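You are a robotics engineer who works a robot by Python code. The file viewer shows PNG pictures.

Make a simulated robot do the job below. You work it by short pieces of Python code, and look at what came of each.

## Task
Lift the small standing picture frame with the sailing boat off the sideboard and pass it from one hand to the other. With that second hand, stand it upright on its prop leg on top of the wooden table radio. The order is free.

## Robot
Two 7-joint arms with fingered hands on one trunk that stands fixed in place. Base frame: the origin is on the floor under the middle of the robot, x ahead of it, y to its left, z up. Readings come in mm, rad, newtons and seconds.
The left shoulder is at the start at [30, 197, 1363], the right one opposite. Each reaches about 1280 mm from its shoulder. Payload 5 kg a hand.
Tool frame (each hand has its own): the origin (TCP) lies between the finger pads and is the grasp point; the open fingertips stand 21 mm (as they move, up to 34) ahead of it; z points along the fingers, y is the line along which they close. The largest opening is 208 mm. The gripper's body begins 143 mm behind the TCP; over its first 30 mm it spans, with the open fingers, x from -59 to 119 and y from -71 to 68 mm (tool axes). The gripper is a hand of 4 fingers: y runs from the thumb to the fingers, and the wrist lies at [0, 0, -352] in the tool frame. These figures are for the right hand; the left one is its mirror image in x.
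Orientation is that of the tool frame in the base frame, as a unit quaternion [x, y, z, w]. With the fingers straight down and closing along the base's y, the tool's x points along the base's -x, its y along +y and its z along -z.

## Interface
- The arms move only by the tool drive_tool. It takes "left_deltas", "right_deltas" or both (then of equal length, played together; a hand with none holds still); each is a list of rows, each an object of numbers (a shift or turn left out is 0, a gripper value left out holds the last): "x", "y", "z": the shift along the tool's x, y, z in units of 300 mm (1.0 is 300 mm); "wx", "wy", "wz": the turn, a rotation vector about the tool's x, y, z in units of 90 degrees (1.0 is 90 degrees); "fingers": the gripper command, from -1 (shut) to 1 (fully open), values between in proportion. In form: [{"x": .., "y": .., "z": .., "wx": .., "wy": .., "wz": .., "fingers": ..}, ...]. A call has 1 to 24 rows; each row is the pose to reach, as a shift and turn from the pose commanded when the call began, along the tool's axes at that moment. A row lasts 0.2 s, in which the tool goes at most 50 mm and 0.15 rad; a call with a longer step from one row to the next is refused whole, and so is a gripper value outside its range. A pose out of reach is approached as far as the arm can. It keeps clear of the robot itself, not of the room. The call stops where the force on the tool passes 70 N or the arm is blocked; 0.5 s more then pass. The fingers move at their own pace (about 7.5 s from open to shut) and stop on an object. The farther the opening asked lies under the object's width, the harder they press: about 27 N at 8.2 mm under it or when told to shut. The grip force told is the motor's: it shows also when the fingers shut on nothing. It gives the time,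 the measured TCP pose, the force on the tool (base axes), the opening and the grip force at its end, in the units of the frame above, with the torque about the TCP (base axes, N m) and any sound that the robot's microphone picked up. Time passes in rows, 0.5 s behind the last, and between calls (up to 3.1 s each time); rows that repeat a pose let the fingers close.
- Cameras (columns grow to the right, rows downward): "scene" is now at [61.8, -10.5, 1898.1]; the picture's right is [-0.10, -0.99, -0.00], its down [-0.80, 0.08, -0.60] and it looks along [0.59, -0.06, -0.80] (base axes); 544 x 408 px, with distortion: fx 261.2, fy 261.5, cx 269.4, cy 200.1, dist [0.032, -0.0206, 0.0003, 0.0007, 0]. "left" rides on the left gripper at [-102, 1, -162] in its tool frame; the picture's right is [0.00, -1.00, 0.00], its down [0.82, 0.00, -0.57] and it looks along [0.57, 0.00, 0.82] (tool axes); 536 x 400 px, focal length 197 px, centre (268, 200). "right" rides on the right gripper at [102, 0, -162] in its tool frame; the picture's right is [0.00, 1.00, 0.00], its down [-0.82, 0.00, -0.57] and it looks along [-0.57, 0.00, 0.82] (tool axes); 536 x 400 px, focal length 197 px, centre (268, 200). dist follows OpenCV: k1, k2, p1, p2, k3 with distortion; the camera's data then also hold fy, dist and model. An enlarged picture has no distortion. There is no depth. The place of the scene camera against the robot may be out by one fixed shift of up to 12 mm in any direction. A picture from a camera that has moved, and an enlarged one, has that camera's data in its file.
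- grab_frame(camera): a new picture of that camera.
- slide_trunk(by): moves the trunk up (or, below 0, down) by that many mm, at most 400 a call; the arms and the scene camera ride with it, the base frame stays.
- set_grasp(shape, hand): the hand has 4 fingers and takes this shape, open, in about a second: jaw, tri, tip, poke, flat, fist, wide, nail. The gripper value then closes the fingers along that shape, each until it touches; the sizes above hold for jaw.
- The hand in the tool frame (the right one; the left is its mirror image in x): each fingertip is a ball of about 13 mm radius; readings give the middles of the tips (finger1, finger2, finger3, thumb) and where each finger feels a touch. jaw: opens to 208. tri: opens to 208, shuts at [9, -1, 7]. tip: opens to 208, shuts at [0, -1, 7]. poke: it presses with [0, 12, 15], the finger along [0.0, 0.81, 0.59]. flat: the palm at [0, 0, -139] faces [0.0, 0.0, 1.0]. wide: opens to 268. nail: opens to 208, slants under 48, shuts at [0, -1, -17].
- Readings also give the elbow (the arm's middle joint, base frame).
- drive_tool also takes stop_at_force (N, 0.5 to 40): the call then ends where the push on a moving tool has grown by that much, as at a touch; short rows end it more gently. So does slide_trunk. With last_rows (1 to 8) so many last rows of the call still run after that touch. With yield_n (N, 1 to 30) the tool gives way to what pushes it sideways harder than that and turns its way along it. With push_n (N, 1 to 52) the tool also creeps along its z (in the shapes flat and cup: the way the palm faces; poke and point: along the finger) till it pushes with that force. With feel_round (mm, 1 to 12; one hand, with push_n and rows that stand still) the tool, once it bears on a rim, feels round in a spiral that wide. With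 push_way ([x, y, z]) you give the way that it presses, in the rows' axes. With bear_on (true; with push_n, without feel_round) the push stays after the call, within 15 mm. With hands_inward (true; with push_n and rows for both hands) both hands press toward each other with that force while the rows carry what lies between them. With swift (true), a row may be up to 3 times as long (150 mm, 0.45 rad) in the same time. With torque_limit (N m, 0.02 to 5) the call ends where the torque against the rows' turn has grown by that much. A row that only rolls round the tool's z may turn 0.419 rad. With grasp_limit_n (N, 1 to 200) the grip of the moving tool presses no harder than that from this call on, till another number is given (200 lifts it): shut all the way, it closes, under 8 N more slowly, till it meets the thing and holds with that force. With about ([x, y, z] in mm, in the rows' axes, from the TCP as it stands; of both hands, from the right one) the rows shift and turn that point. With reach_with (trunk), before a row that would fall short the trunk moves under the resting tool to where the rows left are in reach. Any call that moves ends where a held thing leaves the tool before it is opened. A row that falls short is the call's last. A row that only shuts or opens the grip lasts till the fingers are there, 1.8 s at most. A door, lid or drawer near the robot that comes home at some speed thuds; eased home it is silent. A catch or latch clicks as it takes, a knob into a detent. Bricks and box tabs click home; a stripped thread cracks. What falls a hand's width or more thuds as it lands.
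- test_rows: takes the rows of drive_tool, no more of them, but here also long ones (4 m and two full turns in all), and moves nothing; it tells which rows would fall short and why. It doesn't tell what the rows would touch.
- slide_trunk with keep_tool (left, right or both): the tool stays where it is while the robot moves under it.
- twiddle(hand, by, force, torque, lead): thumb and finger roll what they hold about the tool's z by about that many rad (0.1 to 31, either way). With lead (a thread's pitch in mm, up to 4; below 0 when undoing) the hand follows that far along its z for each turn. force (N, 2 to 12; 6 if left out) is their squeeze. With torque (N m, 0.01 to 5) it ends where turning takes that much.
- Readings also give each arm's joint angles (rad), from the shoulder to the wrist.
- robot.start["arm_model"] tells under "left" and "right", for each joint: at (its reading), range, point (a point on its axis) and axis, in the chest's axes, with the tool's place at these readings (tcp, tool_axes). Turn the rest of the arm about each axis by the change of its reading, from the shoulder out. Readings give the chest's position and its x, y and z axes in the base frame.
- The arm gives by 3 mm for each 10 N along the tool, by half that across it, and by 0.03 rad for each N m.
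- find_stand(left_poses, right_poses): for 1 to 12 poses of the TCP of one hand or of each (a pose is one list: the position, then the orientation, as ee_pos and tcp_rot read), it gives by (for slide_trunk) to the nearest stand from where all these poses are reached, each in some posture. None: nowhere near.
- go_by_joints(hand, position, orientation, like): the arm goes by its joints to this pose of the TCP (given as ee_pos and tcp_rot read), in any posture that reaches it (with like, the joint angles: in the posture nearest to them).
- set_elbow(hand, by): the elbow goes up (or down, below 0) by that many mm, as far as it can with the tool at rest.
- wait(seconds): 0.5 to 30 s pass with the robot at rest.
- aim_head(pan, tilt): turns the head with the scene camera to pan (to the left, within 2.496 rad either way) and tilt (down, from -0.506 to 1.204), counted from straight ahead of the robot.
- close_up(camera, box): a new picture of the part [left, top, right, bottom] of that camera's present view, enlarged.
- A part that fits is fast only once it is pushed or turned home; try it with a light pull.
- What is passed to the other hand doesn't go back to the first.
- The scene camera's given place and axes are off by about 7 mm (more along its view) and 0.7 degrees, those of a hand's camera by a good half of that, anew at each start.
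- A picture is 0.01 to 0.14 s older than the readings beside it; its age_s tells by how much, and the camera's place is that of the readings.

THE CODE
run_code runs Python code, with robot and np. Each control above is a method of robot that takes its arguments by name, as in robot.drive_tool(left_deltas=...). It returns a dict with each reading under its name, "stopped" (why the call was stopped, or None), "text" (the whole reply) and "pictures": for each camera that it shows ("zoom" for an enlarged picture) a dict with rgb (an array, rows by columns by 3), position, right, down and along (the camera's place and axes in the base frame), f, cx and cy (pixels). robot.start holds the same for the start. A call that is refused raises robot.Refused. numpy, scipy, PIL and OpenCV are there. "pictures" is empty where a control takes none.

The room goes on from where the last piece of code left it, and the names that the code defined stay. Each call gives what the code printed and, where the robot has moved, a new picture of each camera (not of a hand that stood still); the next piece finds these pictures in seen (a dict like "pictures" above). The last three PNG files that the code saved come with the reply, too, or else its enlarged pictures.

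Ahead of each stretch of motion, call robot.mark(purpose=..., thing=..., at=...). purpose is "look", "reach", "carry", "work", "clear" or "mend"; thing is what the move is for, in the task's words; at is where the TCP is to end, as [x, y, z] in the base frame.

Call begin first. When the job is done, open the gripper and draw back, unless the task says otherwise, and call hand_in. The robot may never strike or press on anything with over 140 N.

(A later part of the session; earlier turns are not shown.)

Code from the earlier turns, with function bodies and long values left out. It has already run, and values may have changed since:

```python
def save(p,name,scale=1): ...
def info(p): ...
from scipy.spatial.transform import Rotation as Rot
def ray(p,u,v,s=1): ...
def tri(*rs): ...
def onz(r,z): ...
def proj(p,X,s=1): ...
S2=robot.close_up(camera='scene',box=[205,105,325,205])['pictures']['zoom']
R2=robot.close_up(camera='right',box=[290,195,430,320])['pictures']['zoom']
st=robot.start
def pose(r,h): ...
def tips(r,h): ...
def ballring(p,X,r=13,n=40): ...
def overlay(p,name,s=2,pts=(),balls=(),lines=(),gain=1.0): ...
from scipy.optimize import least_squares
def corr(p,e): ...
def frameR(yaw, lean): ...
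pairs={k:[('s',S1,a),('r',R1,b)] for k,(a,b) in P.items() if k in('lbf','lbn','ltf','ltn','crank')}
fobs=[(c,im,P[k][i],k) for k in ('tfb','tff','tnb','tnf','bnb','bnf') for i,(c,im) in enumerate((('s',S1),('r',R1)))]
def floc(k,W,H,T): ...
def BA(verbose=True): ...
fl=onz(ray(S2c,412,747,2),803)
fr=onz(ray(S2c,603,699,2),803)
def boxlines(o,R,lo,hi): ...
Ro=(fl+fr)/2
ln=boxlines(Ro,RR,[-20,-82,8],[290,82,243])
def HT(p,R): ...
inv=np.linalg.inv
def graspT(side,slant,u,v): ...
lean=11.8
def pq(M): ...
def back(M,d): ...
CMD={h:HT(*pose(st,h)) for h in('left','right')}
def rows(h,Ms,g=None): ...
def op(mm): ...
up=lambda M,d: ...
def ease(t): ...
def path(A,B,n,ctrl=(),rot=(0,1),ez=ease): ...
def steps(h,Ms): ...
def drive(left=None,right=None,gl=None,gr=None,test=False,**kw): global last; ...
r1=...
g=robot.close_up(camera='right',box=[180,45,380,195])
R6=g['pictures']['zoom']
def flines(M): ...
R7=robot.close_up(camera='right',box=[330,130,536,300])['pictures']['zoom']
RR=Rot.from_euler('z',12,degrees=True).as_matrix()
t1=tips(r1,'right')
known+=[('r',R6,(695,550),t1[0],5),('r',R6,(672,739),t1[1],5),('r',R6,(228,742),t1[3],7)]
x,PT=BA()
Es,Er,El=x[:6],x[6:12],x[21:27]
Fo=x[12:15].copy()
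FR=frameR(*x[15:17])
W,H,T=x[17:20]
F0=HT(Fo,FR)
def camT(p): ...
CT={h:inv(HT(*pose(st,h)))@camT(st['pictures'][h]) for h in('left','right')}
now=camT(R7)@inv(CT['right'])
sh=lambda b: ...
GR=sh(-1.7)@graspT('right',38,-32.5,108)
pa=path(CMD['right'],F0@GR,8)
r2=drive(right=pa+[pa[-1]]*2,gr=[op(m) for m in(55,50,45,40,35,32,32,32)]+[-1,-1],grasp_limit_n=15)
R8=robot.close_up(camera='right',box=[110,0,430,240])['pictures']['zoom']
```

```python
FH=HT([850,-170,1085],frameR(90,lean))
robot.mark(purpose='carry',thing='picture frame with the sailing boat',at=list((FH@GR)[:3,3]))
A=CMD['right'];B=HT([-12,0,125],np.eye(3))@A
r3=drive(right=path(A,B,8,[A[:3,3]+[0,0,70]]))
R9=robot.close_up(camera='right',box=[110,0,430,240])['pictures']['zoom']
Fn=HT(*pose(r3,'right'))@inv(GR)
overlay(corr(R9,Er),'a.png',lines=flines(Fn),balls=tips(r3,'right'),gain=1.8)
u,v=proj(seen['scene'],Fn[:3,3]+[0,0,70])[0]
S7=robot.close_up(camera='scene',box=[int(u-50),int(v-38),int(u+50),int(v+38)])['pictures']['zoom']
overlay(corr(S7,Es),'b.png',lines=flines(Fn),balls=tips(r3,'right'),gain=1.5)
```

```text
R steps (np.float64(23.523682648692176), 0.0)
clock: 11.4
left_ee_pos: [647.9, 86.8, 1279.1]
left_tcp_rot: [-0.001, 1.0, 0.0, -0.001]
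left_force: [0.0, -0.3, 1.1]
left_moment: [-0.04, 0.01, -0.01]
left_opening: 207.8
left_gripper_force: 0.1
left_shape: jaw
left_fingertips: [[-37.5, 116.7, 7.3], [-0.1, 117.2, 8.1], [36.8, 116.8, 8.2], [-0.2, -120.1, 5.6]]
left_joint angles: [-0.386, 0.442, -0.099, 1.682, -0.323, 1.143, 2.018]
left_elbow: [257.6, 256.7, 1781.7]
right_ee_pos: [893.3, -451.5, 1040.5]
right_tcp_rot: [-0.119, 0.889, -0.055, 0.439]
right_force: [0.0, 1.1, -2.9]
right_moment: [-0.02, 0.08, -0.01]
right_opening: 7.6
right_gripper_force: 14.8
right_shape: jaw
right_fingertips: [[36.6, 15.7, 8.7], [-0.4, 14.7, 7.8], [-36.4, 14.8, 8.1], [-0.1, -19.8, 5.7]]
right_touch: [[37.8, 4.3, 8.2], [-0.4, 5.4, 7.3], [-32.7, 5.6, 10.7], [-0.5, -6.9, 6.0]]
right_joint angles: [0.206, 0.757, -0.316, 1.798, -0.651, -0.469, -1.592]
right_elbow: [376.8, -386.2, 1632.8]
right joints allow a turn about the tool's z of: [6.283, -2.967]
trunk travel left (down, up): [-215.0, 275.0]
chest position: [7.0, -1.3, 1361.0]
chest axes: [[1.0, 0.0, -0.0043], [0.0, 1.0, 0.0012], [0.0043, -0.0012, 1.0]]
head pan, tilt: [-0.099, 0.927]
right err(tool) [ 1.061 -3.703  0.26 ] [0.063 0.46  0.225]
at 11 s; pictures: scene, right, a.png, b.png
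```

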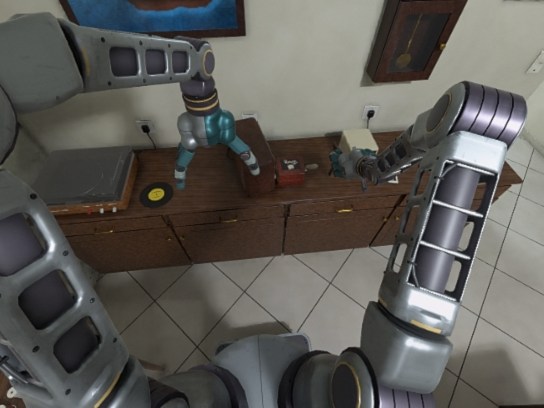

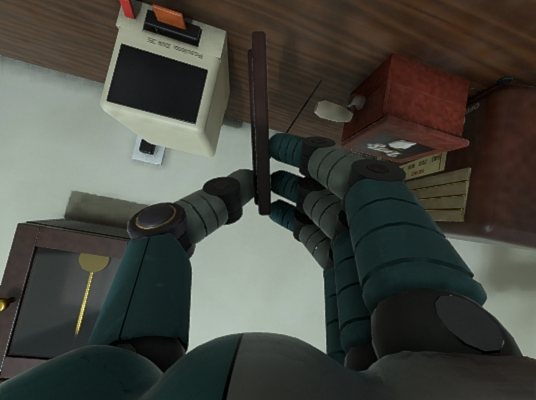

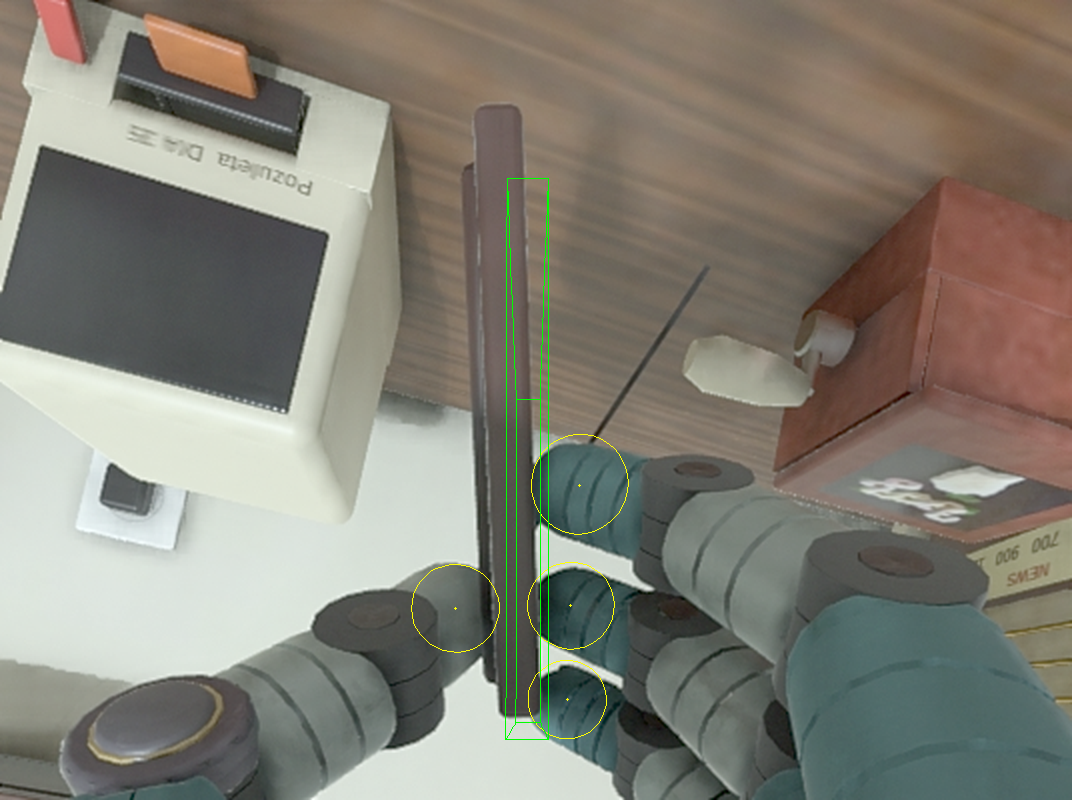

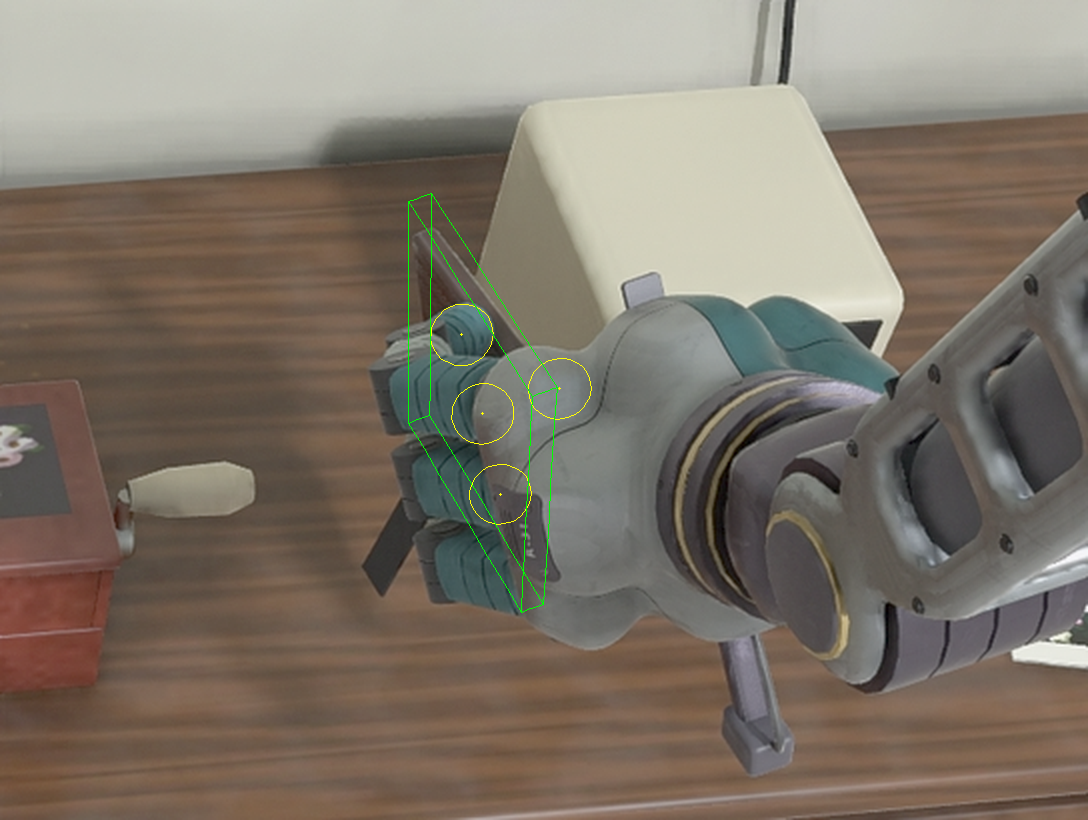

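```python
g=robot.close_up(camera='right',box=[110,0,430,240]);R10=g['pictures']['zoom']
Tn=camT(R10)@inv(CT['right']);print(Tn[:3,3],CMD['right'][:3,3])
LOC={k:floc(k,W,H,T) for k in('tfb','tff','tnb','tnf','bnb','bnf','bfb','bff')}
LOC.update(lbn=np.array([-11.7,66,13.3]),lbf=np.array([11.7,66,13.3]),ltn=np.array([-11.7,8.7,95.3]),ltf=np.array([11.7,8.7,95.3]))
def fitF(M0,obs,extra=None):
    def mk(p): return M0@HT(p[:3],Rot.from_rotvec(np.radians(p[3:])).as_matrix())
    def res(p):
        M=mk(p); r=[(proj(im,(M@np.r_[LOC[k],1])[:3],2)[0]-uv)/s for im,k,uv,s in obs]+[p/30]
        if extra: r.append(extra(M))
        return np.concatenate(r)
    s=least_squares(res,np.zeros(6),loss='soft_l1');print('d',s.x,'sd',np.sqrt(np.diag(inv(s.jac.T@s.jac))),'\nres',np.round(s.fun,1));return mk(s.x)
def flines(M):
    L=boxlines(M[:3,3],M[:3,:3],[-W/2,-T/2,0],[W/2,T/2,H]);q=[(M@np.r_[LOC[k],1])[:3] for k in('lbn','lbf','ltf','ltn')]
    return L+[(q[i],q[(i+1)%4]) for i in range(4)]
def tipsT(M,r,h): return np.array(r[h+'_fingertips'])@M[:3,:3].T+M[:3,3]
a=corr(R9,Er);b=corr(S7,Es)
F1=fitF(Tn@inv(GR),[(a,'bnf',(474,104),2),(a,'bnb',(521,103),2),(a,'tnf',(499,717),2),(a,'tnb',(540,716),2),(a,'lbn',(708,266),2),(b,'tfb',(413,235),4),(b,'tff',(435,228),4),(b,'lbf',(362,567),4),(b,'lbn',(383,596),4)])
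print(inv(F1)@Tn);print((inv(F1)@np.c_[tipsT(Tn,r3,'right'),np.ones(4)].T).T)
overlay(corr(R10,Er),'a.png',lines=flines(F1),balls=tipsT(Tn,r3,'right'),gain=1.8)
```

```text
[ 894.522 -449.008 1041.857] [ 893.091 -447.651 1040.718]
d [-20.72  -10.276 -15.981  -1.96    9.756  -1.161] sd [0.98  0.658 0.824 0.195 1.283 0.637] 
res [ 0.1  0.1 -0.4  0.2 -0.   0.1  0.1 -0.2  0.8 -0.6  0.4 -0.1  0.6 -0.5  0.3 -0.5 -0.4 -0.2 -0.7 -0.3 -0.5 -0.1  0.3 -0. ]
[[ -0.473  -0.023   0.881 -40.689]
 [  0.018   0.999   0.036   3.614]
 [ -0.881   0.032  -0.473 124.647]
 [  0.      0.      0.      1.   ]]
[[-50.718  20.253  88.81    1.   ]
 [-33.971  18.573 121.788   1.   ]
 [-16.666  18.051 153.353   1.   ]
 [-35.166 -15.97  121.401   1.   ]]
at 11 s; pictures: a.png
```

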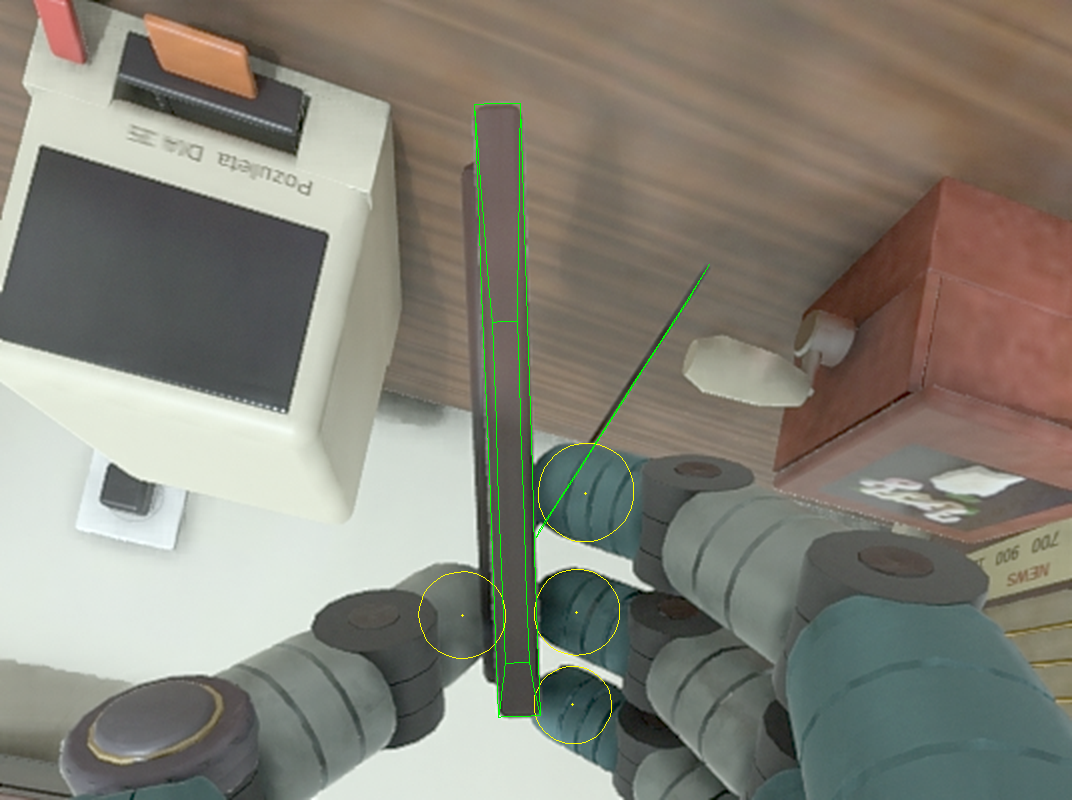

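```python
robot.mark(purpose='mend',thing='picture frame with the sailing boat',at=list(CMD['right'][:3,3]))
r4=drive(right=[CMD['right']]*2,gr=-1,grasp_limit_n=200)
R11=robot.close_up(camera='right',box=[110,0,430,240])['pictures']['zoom']
Tn2=camT(R11)@inv(CT['right']);GRn=inv(F1)@Tn
overlay(corr(R11,Er),'a.png',lines=flines(Tn2@inv(GRn)),balls=tipsT(Tn2,r4,'right'),gain=1.8)
```

```text
R steps (np.float64(0.0), 0.0)
clock: 12.0
left_ee_pos: [647.8, 86.8, 1279.2]
left_tcp_rot: [-0.001, 1.0, 0.0, -0.001]
left_force: [-0.8, 0.0, 0.3]
left_mean force: [0.18, -0.2, 0.29]
left_moment: [-0.03, 0.0, 0.02]
left_opening: 207.8
left_gripper_force: 0.0
left_shape: jaw
left_fingertips: [[-37.5, 116.7, 7.3], [-0.1, 117.2, 8.1], [36.8, 116.8, 8.2], [-0.2, -120.1, 5.6]]
left_joint angles: [-0.386, 0.44, -0.099, 1.684, -0.325, 1.143, 2.018]
left_elbow: [257.6, 256.7, 1781.7]
right_ee_pos: [893.4, -451.7, 1040.5]
right_tcp_rot: [-0.119, 0.889, -0.055, 0.44]
right_force: [0.6, 0.8, -1.7]
right_mean force: [0.12, 0.02, -1.94]
right_moment: [0.0, 0.06, -0.02]
right_opening: 7.2
right_gripper_force: 26.6
right_shape: jaw
right_fingertips: [[36.4, 13.2, 7.2], [-0.4, 14.7, 7.8], [-36.4, 14.8, 8.1], [-0.6, -18.7, 4.9]]
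right_touch: [[37.1, 4.2, 7.2], [0.2, 4.7, 8.0], [-32.3, 4.6, 9.8], [-0.2, -7.5, 5.6]]
right_joint angles: [0.208, 0.757, -0.316, 1.799, -0.651, -0.473, -1.592]
right_elbow: [377.6, -387.3, 1632.6]
right joints allow a turn about the tool's z of: [6.283, -2.967]
trunk travel left (down, up): [-215.0, 275.0]
chest position: [7.0, -1.3, 1361.0]
chest axes: [[1.0, 0.0, -0.0043], [0.0, 1.0, 0.0012], [0.0043, -0.0012, 1.0]]
head pan, tilt: [-0.099, 0.927]
right err(tool) [ 1.056 -3.912  0.338] [0.077 0.359 0.231]
at 12 s; pictures: scene, a.png
```

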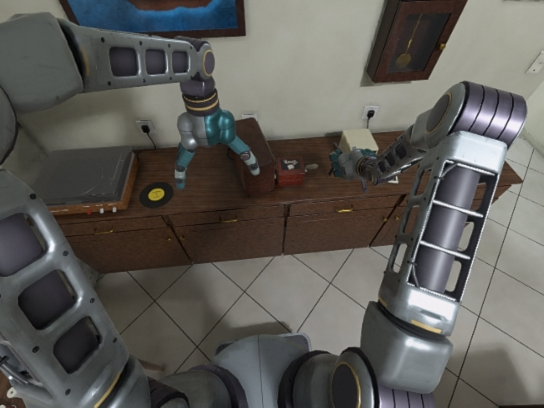

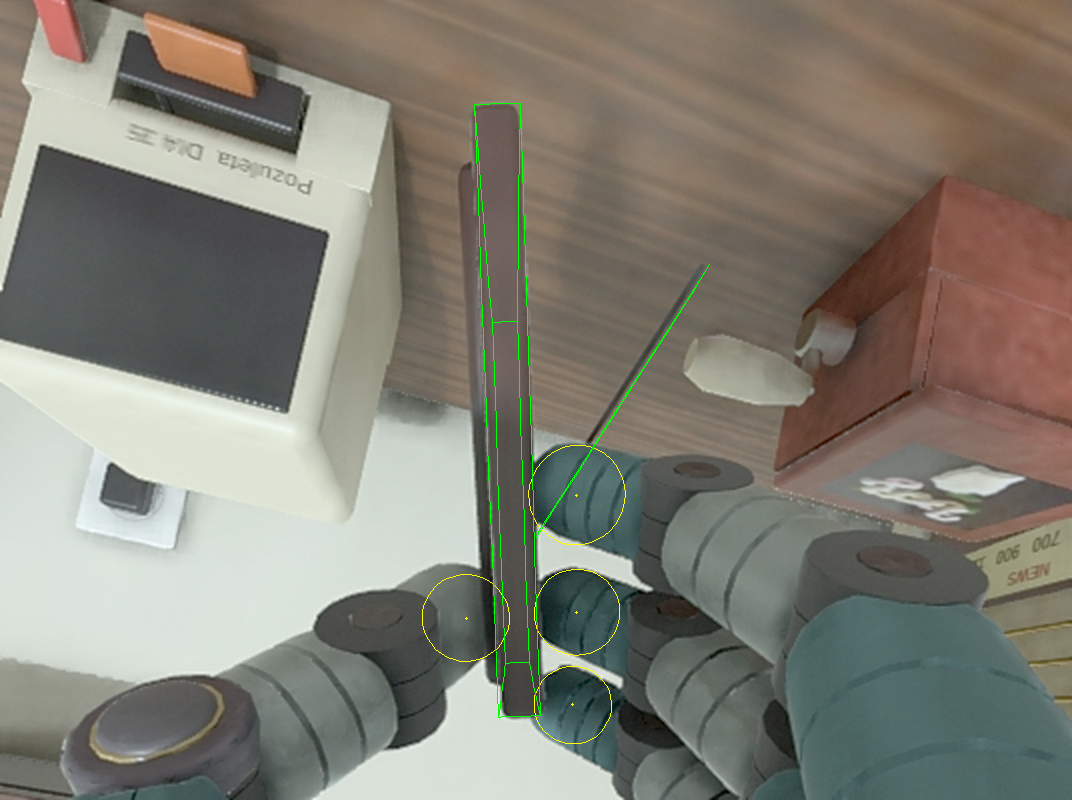

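```python
FH=HT([850,-170,1105],frameR(90,lean)); HR=FH@GR; FHn=HR@inv(GRn)
GL=sh(-2)@graspT('left',38,24,104)
preL=back(FHn@GL,85);print(pq(preL),back(preL,352)[:3,3])
pr=path(CMD['right'],HR,24,[CMD['right'][:3,3]+[-45,70,160]])
pl=path(CMD['left'],preL,24,[preL[:3,3]+[-25,110,45]],rot=(0,0.95))
t=drive(left=pl,right=pr,gl=op(55),test=True)
grid=np.array([[u,0,v,1] for u in np.linspace(-64,64,9) for v in np.linspace(0,147,9)]+[[0,66,13,1]])
for i,(a,b) in enumerate(zip(pl,pr)):
    o=max(55,208-27.7*0.2*i)/2+13
    tp=(a@np.array([[37,o,8,1],[-37,o,8,1],[0,-o,6,1]]).T).T[:,:3]; fp=(b@inv(GRn)@grid.T).T[:,:3]
    q=(fp-Ro)@RR; dr=np.linalg.norm(np.maximum(np.maximum([-10,-75,0]-q,q-[330,75,245]),0),axis=1).min()
    if i%3==2: print(i,np.linalg.norm(tp[:,None]-fp[None],axis=2).min().round(),'radio',dr.round(),'low',fp[:,2].min().round(),tp[:,2].min().round())
```

```text
[np.float64(833.1486892006061), np.float64(-66.64244648373102), np.float64(1231.168596111278), np.float64(0.6517093110476235), np.float64(0.5537961621642331), np.float64(-0.2896526472304379), np.float64(0.4297512403919249)] [ 798.494  243.456 1394.085]
L steps (np.float64(15.863101166081764), 0.12953568890379583)
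R steps (np.float64(18.94640845378706), 0.08729416131201168)
every row is in reach
left fingertips at the last pose, as now bent (base frame): [[937.0, -92.0, 1290.0], [945.0, -75.0, 1259.0], [953.0, -57.0, 1227.0], [715.0, -68.0, 1203.0]]
right fingertips at the last pose, as now bent (base frame): [[821.0, -228.0, 1180.0], [814.0, -205.0, 1209.0], [808.0, -182.0, 1237.0], [847.0, -207.0, 1217.0]]
2 507.0 radio 266.0 low 919.0 1266.0
5 475.0 radio 248.0 low 952.0 1253.0
8 425.0 radio 215.0 low 992.0 1239.0
11 341.0 radio 164.0 low 1029.0 1229.0
14 223.0 radio 108.0 low 1057.0 1223.0
17 127.0 radio 62.0 low 1073.0 1218.0
20 79.0 radio 57.0 low 1080.0 1213.0
23 60.0 radio 60.0 low 1081.0 1209.0
at 12 s; pictures: scene
```

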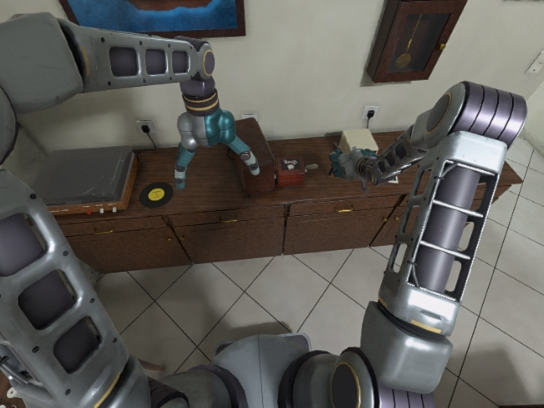

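```python
robot.mark(purpose='carry',thing='picture frame with the sailing boat',at=list(HR[:3,3]))
r5=drive(left=pl,right=pr,gl=op(55))
```

```text
L steps (np.float64(15.863101166081764), 0.12953568890379583)
R steps (np.float64(18.94640845378706), 0.08729416131201168)
clock: 18.0
left_ee_pos: [831.1, -65.9, 1234.0]
left_tcp_rot: [0.652, 0.554, -0.288, 0.43]
left_force: [-0.1, 0.0, 0.4]
left_moment: [0.02, 0.01, -0.01]
left_opening: 55.0
left_gripper_force: 0.1
left_shape: jaw
left_fingertips: [[-37.0, 39.8, 8.3], [0.0, 40.1, 7.8], [36.9, 40.1, 8.9], [0.4, -42.8, 6.2]]
left_joint angles: [0.522, 1.011, 0.845, 1.393, 0.065, 0.824, -0.251]
left_elbow: [411.0, 445.9, 1517.8]
right_ee_pos: [828.4, -212.7, 1216.2]
right_tcp_rot: [0.663, -0.6, -0.245, -0.375]
right_force: [0.0, -0.1, -2.3]
right_moment: [-0.03, 0.07, -0.04]
right_opening: 6.9
right_gripper_force: 26.8
right_shape: jaw
right_fingertips: [[36.4, 13.2, 7.2], [-0.4, 14.7, 7.8], [-36.4, 14.8, 8.1], [-0.6, -18.7, 4.9]]
right_touch: [[37.0, 3.5, 7.6], [0.0, 5.0, 8.1], [-32.5, 5.1, 10.2], [-0.1, -6.8, 6.1]]
right_joint angles: [0.234, 0.787, -0.162, 1.213, -2.416, -1.311, -0.735]
right_elbow: [385.9, -390.3, 1618.8]
left joints allow a turn about the tool's z of: [3.316, -3.84]
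right joints allow a turn about the tool's z of: [3.84, -2.443]
trunk travel left (down, up): [-215.0, 275.0]
chest position: [7.5, 0.3, 1360.6]
chest axes: [[1.0, 0.0, -0.005], [0.0, 1.0, 0.0004], [0.005, -0.0004, 1.0]]
head pan, tilt: [-0.099, 0.927]
left err(tool) [-2.514 -1.324 -2.166] [-0.116  0.127  0.093]
right err(tool) [ 2.129  0.104 -2.281] [ 0.    -0.286  0.096]
at 18 s; pictures: scene, right, left
```

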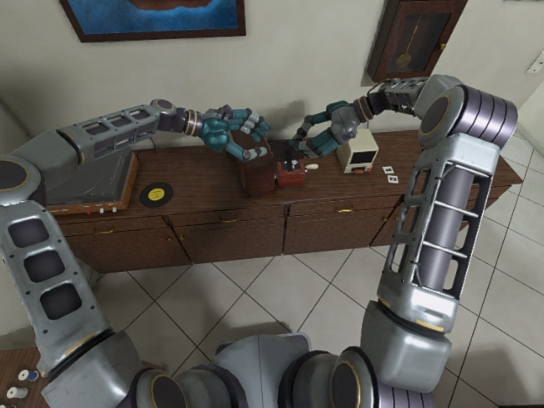

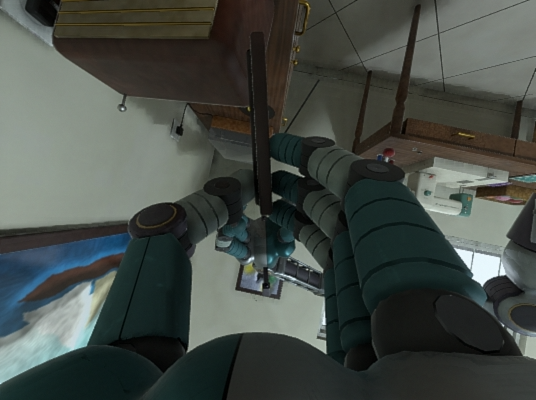

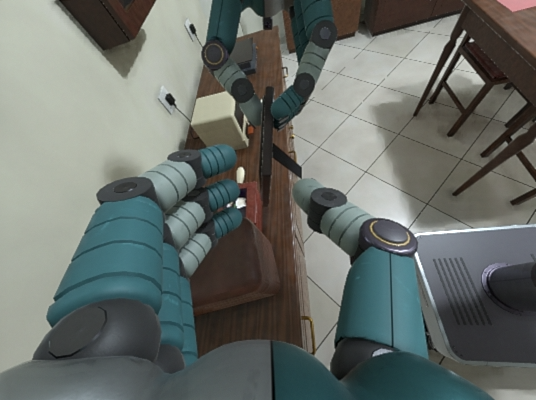

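```python
R12=robot.close_up(camera='right',box=[110,0,430,240])['pictures']['zoom']
L5=robot.close_up(camera='left',box=[168,75,368,235])['pictures']['zoom']
S8=robot.close_up(camera='scene',box=[228,108,328,184])['pictures']['zoom']
Tr=camT(R12)@inv(CT['right']);Tl=camT(L5)@inv(CT['left']);print(Tr[:3,3],Tl[:3,3])
F2=Tr@inv(GRn);bl=np.r_[tipsT(Tr,r5,'right'),tipsT(Tl,r5,'left')]
overlay(corr(R12,Er),'a.png',lines=flines(F2),balls=bl,gain=1.8)
overlay(corr(L5,El),'b.png',lines=flines(F2),balls=bl,gain=1.5)
overlay(corr(S8,Es),'c.png',lines=flines(F2),balls=bl,gain=1.7)
```

```text
[ 828.905 -211.259 1217.513] [ 831.353  -67.887 1234.975]
at 18 s; pictures: a.png, b.png, c.png
```

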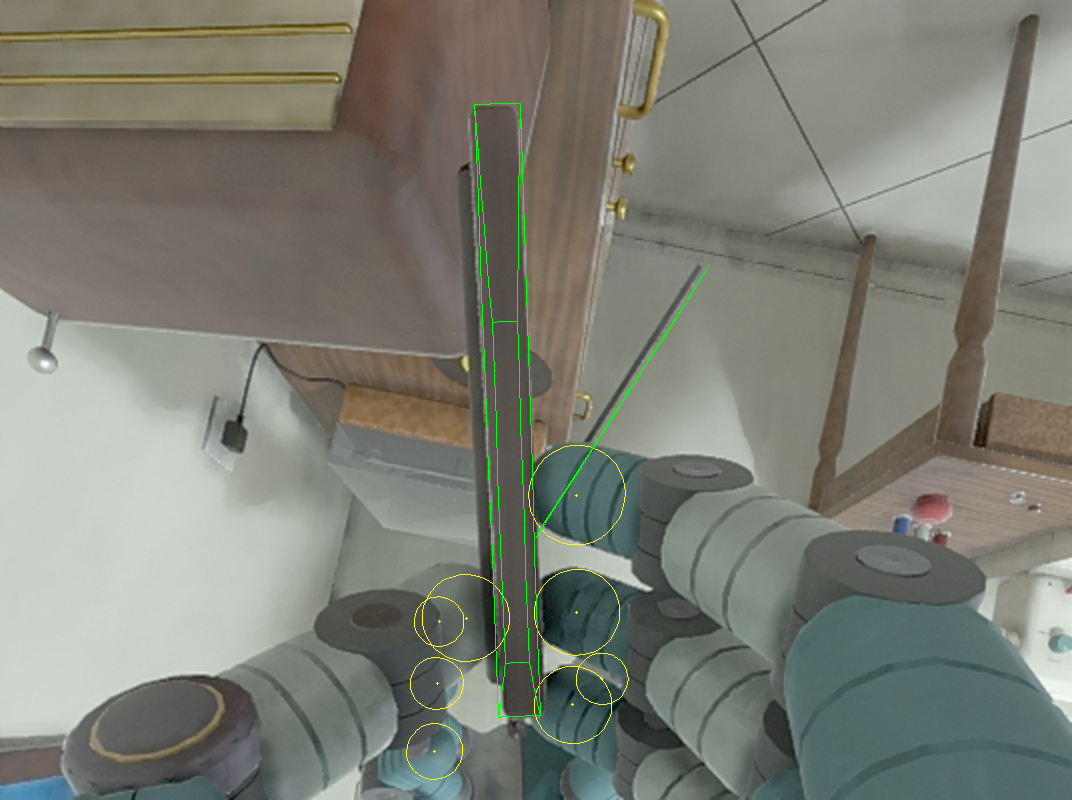

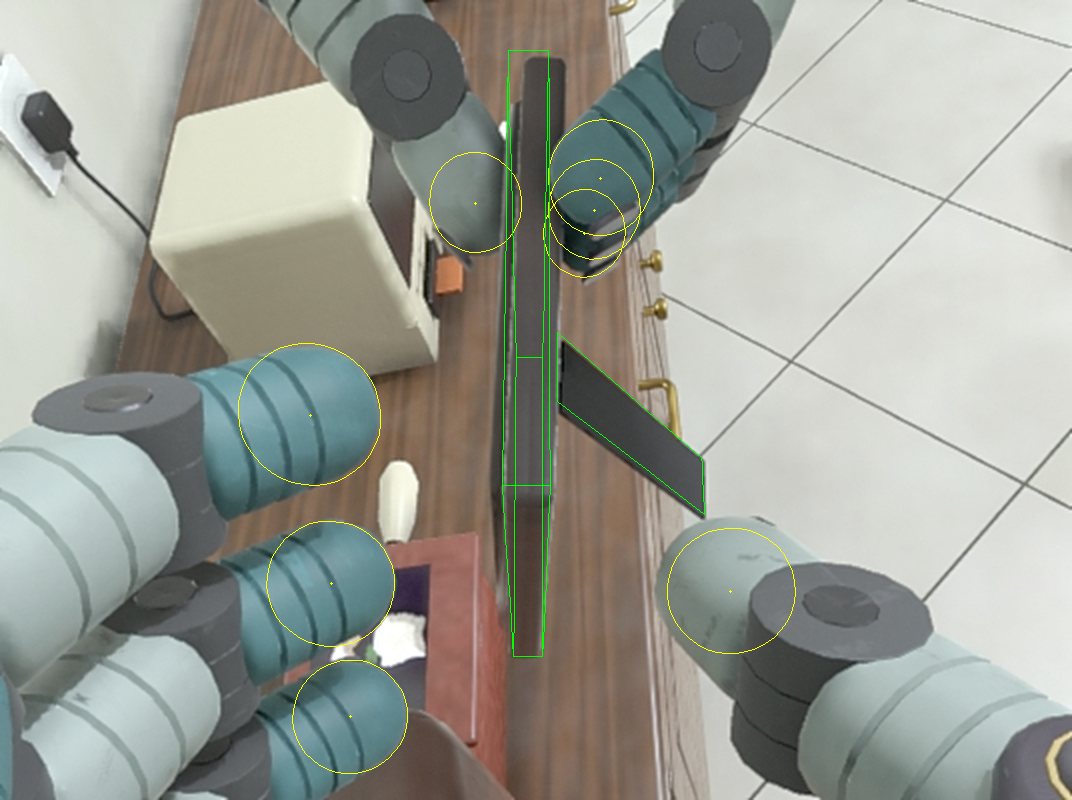

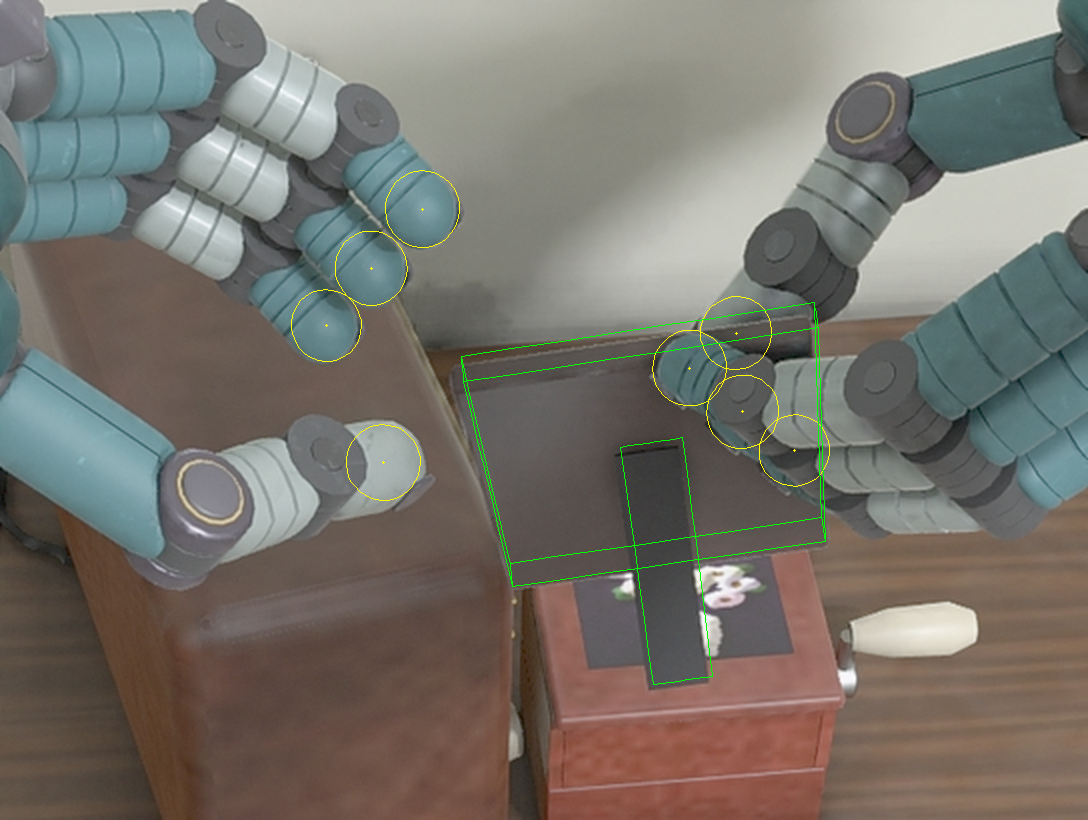

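```python
a=corr(L5,El);b=corr(S8,Es);c=corr(R12,Er)
obs=[(a,k,uv,s) for k,uv,s in [('tnf',(525,57),3),('tnb',(566,57),3),('tff',(504,496),4),('tfb',(554,496),4),('lbn',(705,460),3),('lbf',(706,518),3),('ltn',(564,339),4),('ltf',(561,412),4),('bff',(510,656),5),('bfb',(541,656),5)]]
obs+=[(b,k,uv,s) for k,uv,s in [('tfb',(452,389),6),('tnf',(811,311),6),('lbf',(648,689),5),('lbn',(709,682),5),('ltf',(616,454),5),('ltn',(679,446),5),('bfb',(510,589),6),('bnb',(826,546),6)]]
F2=fitF(F2,obs)
print((inv(F2)@np.c_[tipsT(Tr,r5,'right'),np.ones(4)].T).T)
print('right in frame',inv(F2)@Tr);print('left in frame',inv(F2)@Tl)
overlay(a,'b.png',lines=flines(F2),balls=bl,gain=1.5)
```

```text
d [-0.475  0.963 -0.764 -0.613  1.059 -1.608] sd [0.824 0.624 0.826 0.311 0.387 0.366] 
res [-0.2 -0.5 -0.3  0.   0.5  0.3 -0.2  0.7  0.   1.1  0.   0.7  0.2 -0.2  0.5 -1.   0.3  0.1 -0.1  0.2  1.  -0.2 -0.2  0.3  0.4 -0.   0.1 -0.1  0.2 -0.2  0.1
 -0.3  0.6 -0.3  0.1  0.1 -0.   0.  -0.  -0.   0.  -0.1]
[[-53.51   14.3    89.574   1.   ]
 [-36.219  15.322 122.083   1.   ]
 [-19.488  14.939 153.958   1.   ]
 [-36.973 -18.196 122.17    1.   ]]
right in frame [[ -0.457  -0.052   0.888 -42.565]
 [  0.014   0.998   0.065   0.15 ]
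 [ -0.889   0.042  -0.456 124.66 ]
 [  0.      0.      0.      1.   ]]
left in frame [[  0.629   0.027  -0.777  95.557]
 [  0.028  -1.     -0.012  -0.329]
 [ -0.777  -0.014  -0.629 166.964]
 [  0.      0.      0.      1.   ]]
at 18 s; pictures: b.png
```

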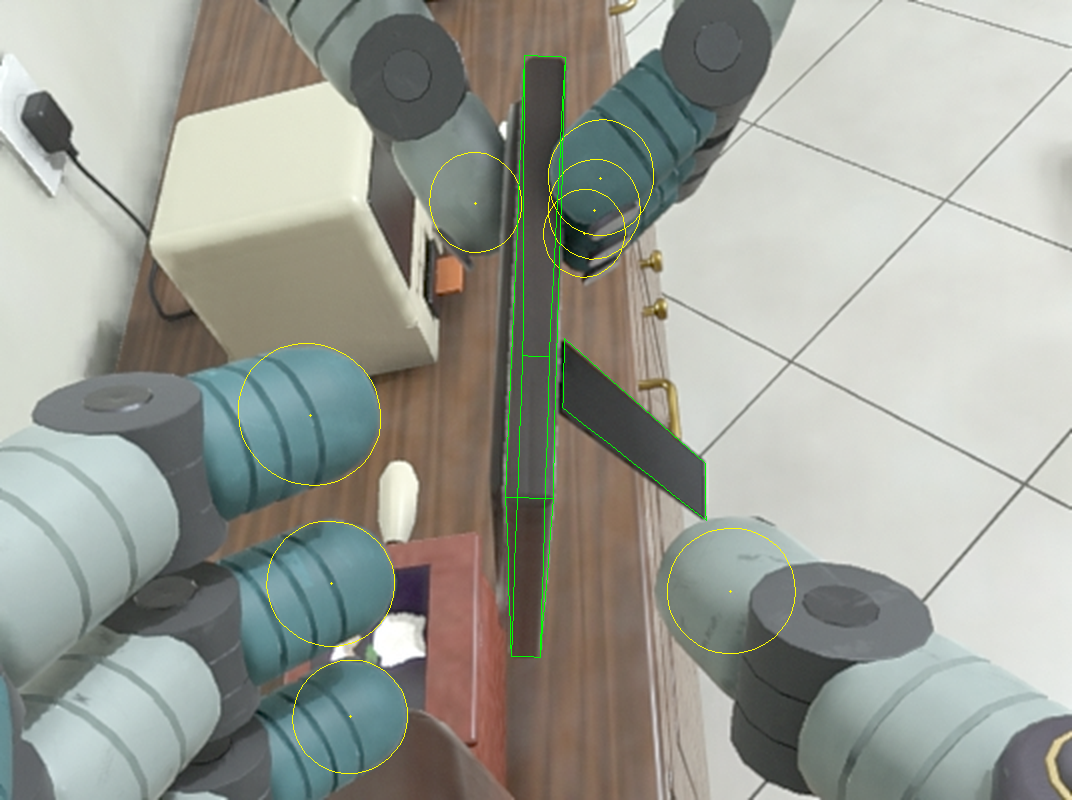

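```python
CMD['left']=HT(Tl[:3,3],Rot.from_matrix(Tl[:3,:3]).as_matrix())
GL=sh(-1.3)@graspT('left',38,23.5,104)
tgt=F2@GL
pa=path(CMD['left'],tgt,8);gl=[op(m) for m in(55,50,45,40,36,34,34,34)]+[-1,-1]
t=drive(left=pa+[pa[-1]]*2,gl=gl,test=True)
if 'every row is in reach' in t['text']:
    robot.mark(purpose='reach',thing='picture frame with the sailing boat',at=list(tgt[:3,3]))
    r6=drive(left=pa+[pa[-1]]*2,gl=gl)
    L6=robot.close_up(camera='left',box=[108,50,428,290])['pictures']['zoom']
    S9=robot.close_up(camera='scene',box=[238,108,338,184])['pictures']['zoom']
    Tl=camT(L6)@inv(CT['left']);bl=np.r_[tipsT(Tr,r6,'right'),tipsT(Tl,r6,'left')]
    overlay(corr(L6,El),'b.png',lines=flines(F2),balls=bl,gain=1.5)
    overlay(corr(S9,Es),'c.png',lines=flines(F2),balls=bl,gain=1.7)
    print((inv(F2)@np.c_[bl,np.ones(8)].T).T)
```

```text
L steps (np.float64(15.918819812818802), 0.006394970267975967)
every row is in reach
left fingertips at the last pose, as now bent (base frame): [[870.0, -166.0, 1229.0], [879.0, -149.0, 1198.0], [888.0, -132.0, 1166.0], [799.0, -144.0, 1177.0]]
L steps (np.float64(15.918819812818802), 0.006394970267975967)
clock: 21.7
left_ee_pos: [839.4, -139.6, 1189.7]
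left_tcp_rot: [0.66, 0.539, -0.293, 0.434]
left_force: [1.3, 0.2, 0.2]
left_mean force: [1.06, 0.37, -0.46]
left_moment: [-0.02, -0.02, 0.07]
left_opening: 8.0
left_gripper_force: 27.2
left_shape: jaw
left_fingertips: [[-36.4, 16.2, 8.1], [0.1, 15.4, 8.2], [37.0, 16.1, 8.1], [0.2, -17.6, 4.7]]
left_touch: [[-37.3, 5.8, 8.1], [-0.3, 6.4, 9.0], [36.4, 7.0, 7.9], [0.4, -6.4, 4.9]]
left_joint angles: [0.429, 1.119, 0.819, 1.346, 0.047, 0.752, -0.281]
left_elbow: [443.9, 406.5, 1479.8]
right_ee_pos: [828.4, -212.7, 1216.3]
right_tcp_rot: [0.663, -0.6, -0.246, -0.375]
right_force: [-1.1, -0.4, -2.6]
right_mean force: [-0.9, 0.39, -1.67]
right_moment: [-0.08, 0.04, -0.03]
right_opening: 6.9
right_gripper_force: 27.0
right_shape: jaw
right_fingertips: [[37.0, 15.3, 8.2], [-0.4, 14.7, 7.8], [-37.2, 13.3, 8.4], [-0.6, -18.7, 4.9]]
right_touch: [[36.6, 4.0, 8.3], [-0.3, 5.7, 8.0], [-31.9, 5.4, 10.1], [0.1, -7.0, 6.1]]
right_joint angles: [0.232, 0.787, -0.162, 1.213, -2.416, -1.312, -0.733]
right_elbow: [382.8, -388.6, 1618.0]
left joints allow a turn about the tool's z of: [3.316, -3.84]
trunk travel left (down, up): [-215.0, 275.0]
chest position: [7.8, -0.1, 1360.6]
chest axes: [[1.0, 0.0, -0.0052], [0.0, 1.0, 0.0008], [0.0052, -0.0008, 1.0]]
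head pan, tilt: [-0.099, 0.927]
left err(tool) [ 2.337 -1.608 -1.693] [-0.116 -0.21   0.008]
[[-53.006  16.469  88.674   1.   ]
 [-36.219  15.322 122.083   1.   ]
 [-18.778  13.451 154.469   1.   ]
 [-36.973 -18.196 122.17    1.   ]
 [  2.648 -15.762 132.912   1.   ]
 [ 25.007 -14.931 104.064   1.   ]
 [ 47.773 -15.599  75.025   1.   ]
 [ 27.767  18.075 106.123   1.   ]]
at 22 s; pictures: scene, left, b.png, c.png
```

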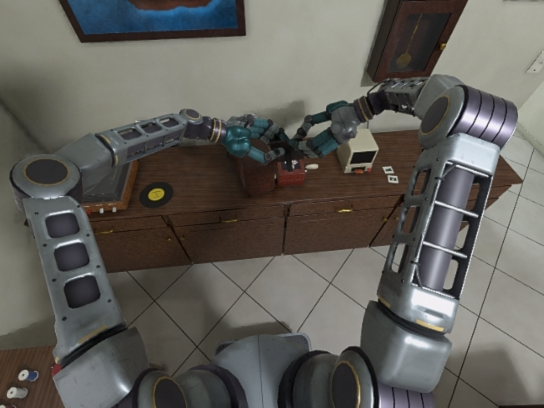

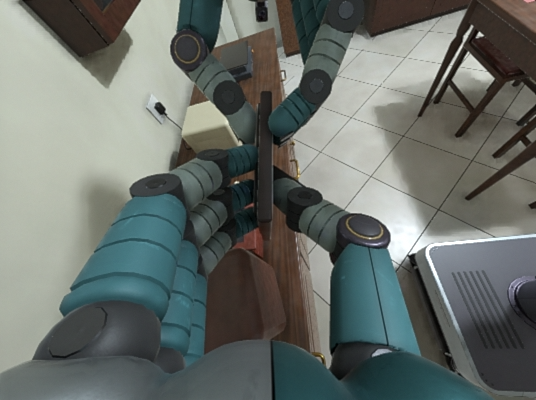

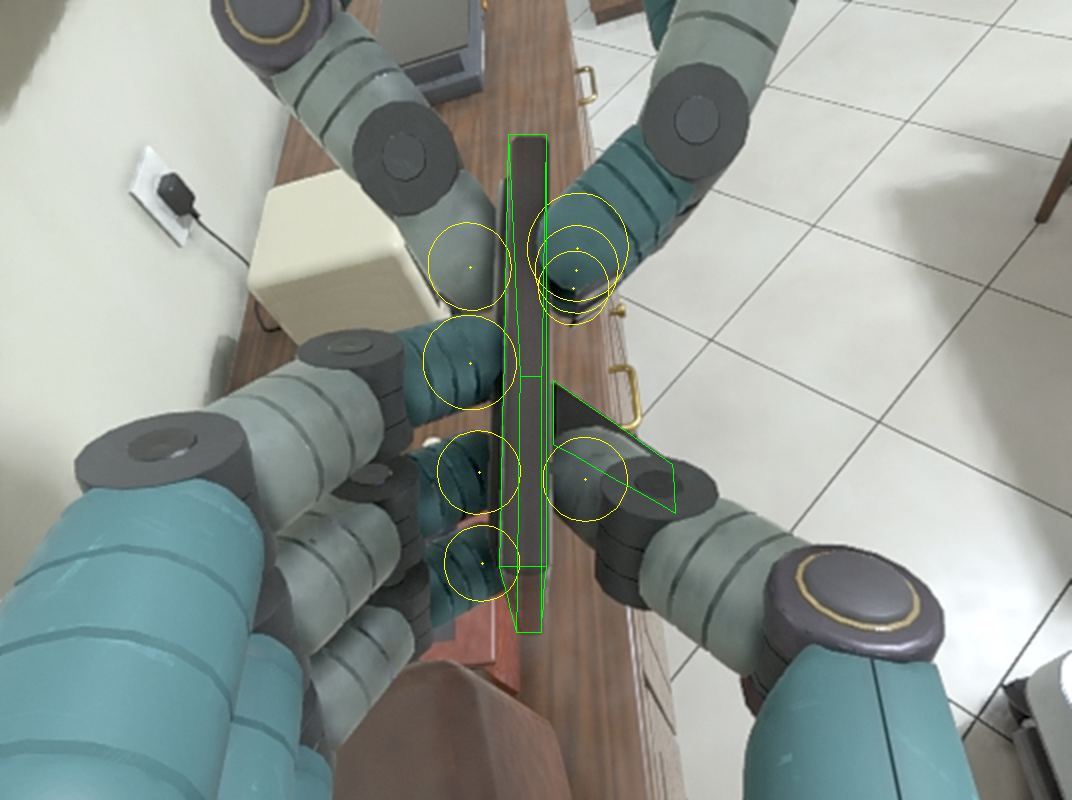

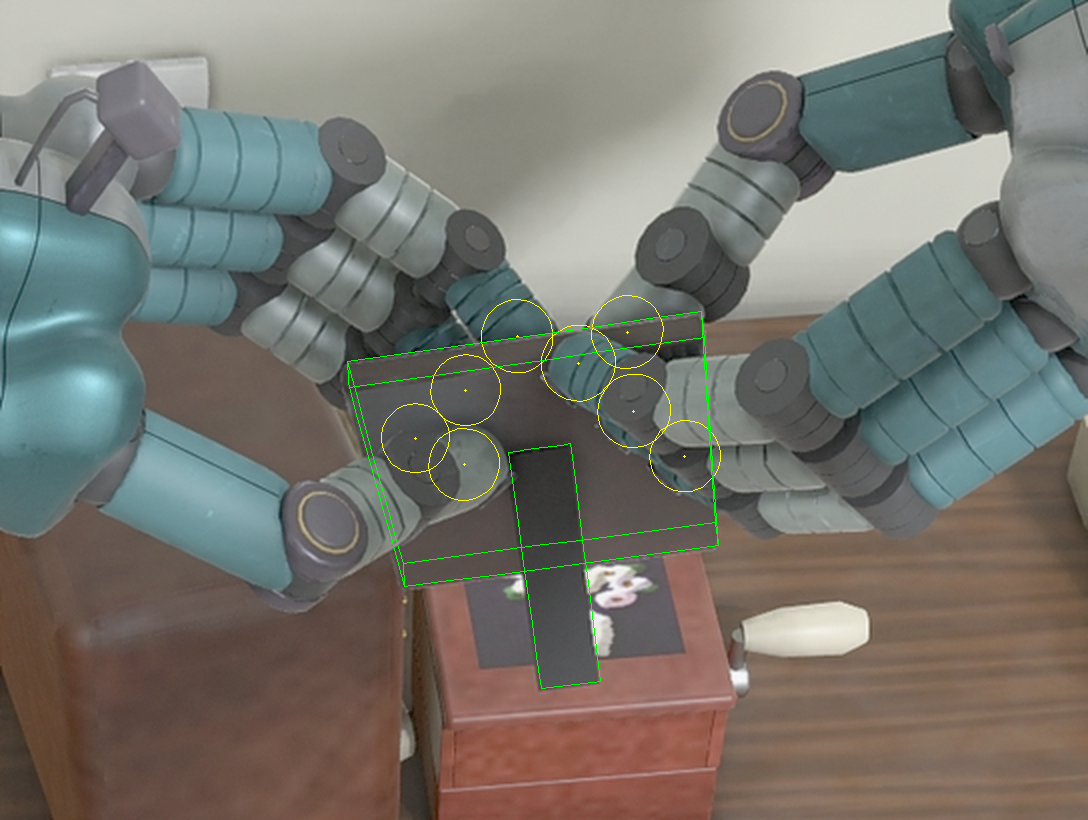

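```python
GLn=inv(F2)@Tl
R13=robot.close_up(camera='right',box=[40,0,300,190])['pictures']['zoom']
L7=r5['pictures']['left']
print(PT['grille'],tri(ray(corr(S2,Es),627,437,2),ray(corr(R2,Er),521,373,2),ray(corr(R12,Er),332,127,2)))
fl=onz(ray(corr(S2,Es),412,747,2),803);fr=onz(ray(corr(S2,Es),603,699,2),803);Ro=(fl+fr)/2;print(Ro)
ln=boxlines(Ro,RR,[-8,-71,8],[330,71,243])
overlay(corr(R13,Er),'a.png',lines=ln,gain=1.6);overlay(corr(L7,El),'b.png',lines=ln,gain=1.6);overlay(corr(S2,Es),'c.png',lines=ln,gain=1.6)
```

```text
Traceback (most recent call last):
  File "code24", line 4, in <module>
    L7=r5['pictures']['left']
       ~~~~~~~~~~~~~~^^^^^^^^
KeyError: 'left'
at 22 s; pictures: 052_zoom.png
```

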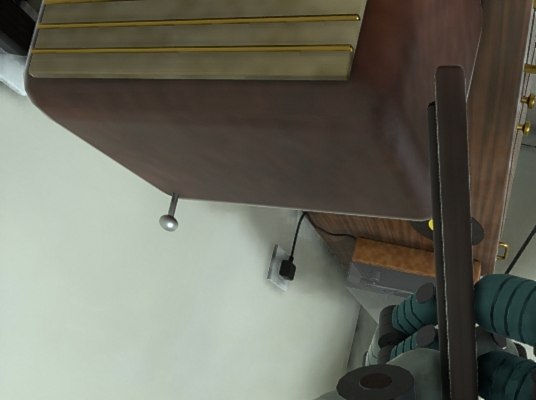

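```python
L7=robot.close_up(camera='left',box=[160,230,340,365])['pictures']['zoom']
print(PT['grille'],tri(ray(corr(S2,Es),627,437,2),ray(corr(R2,Er),521,373,2),ray(corr(R12,Er),332,127,2)))
print(tri(ray(corr(R2,Er),500,676,2),ray(corr(R13,Er),28,77,1)))
fl=onz(ray(corr(S2,Es),412,747,2),803);fr=onz(ray(corr(S2,Es),603,699,2),803);Ro=(fl+fr)/2;print(Ro)
ln=boxlines(Ro,RR,[-8,-71,8],[330,71,243])
overlay(corr(R13,Er),'a.png',lines=ln,gain=1.6);overlay(corr(L7,El),'b.png',lines=ln,gain=1.6);overlay(corr(S2,Es),'c.png',lines=ln,gain=1.6)
```

```text
[ 944.245 -140.565 1024.601] (array([ 951.222, -139.507, 1020.272]), [2.7, 2.5, 3.2])
(array([1256.392,  -69.007, 1016.447]), [2.2, 2.2])
[914.925 -63.082 803.   ]
at 22 s; pictures: a.png, b.png, c.png
```

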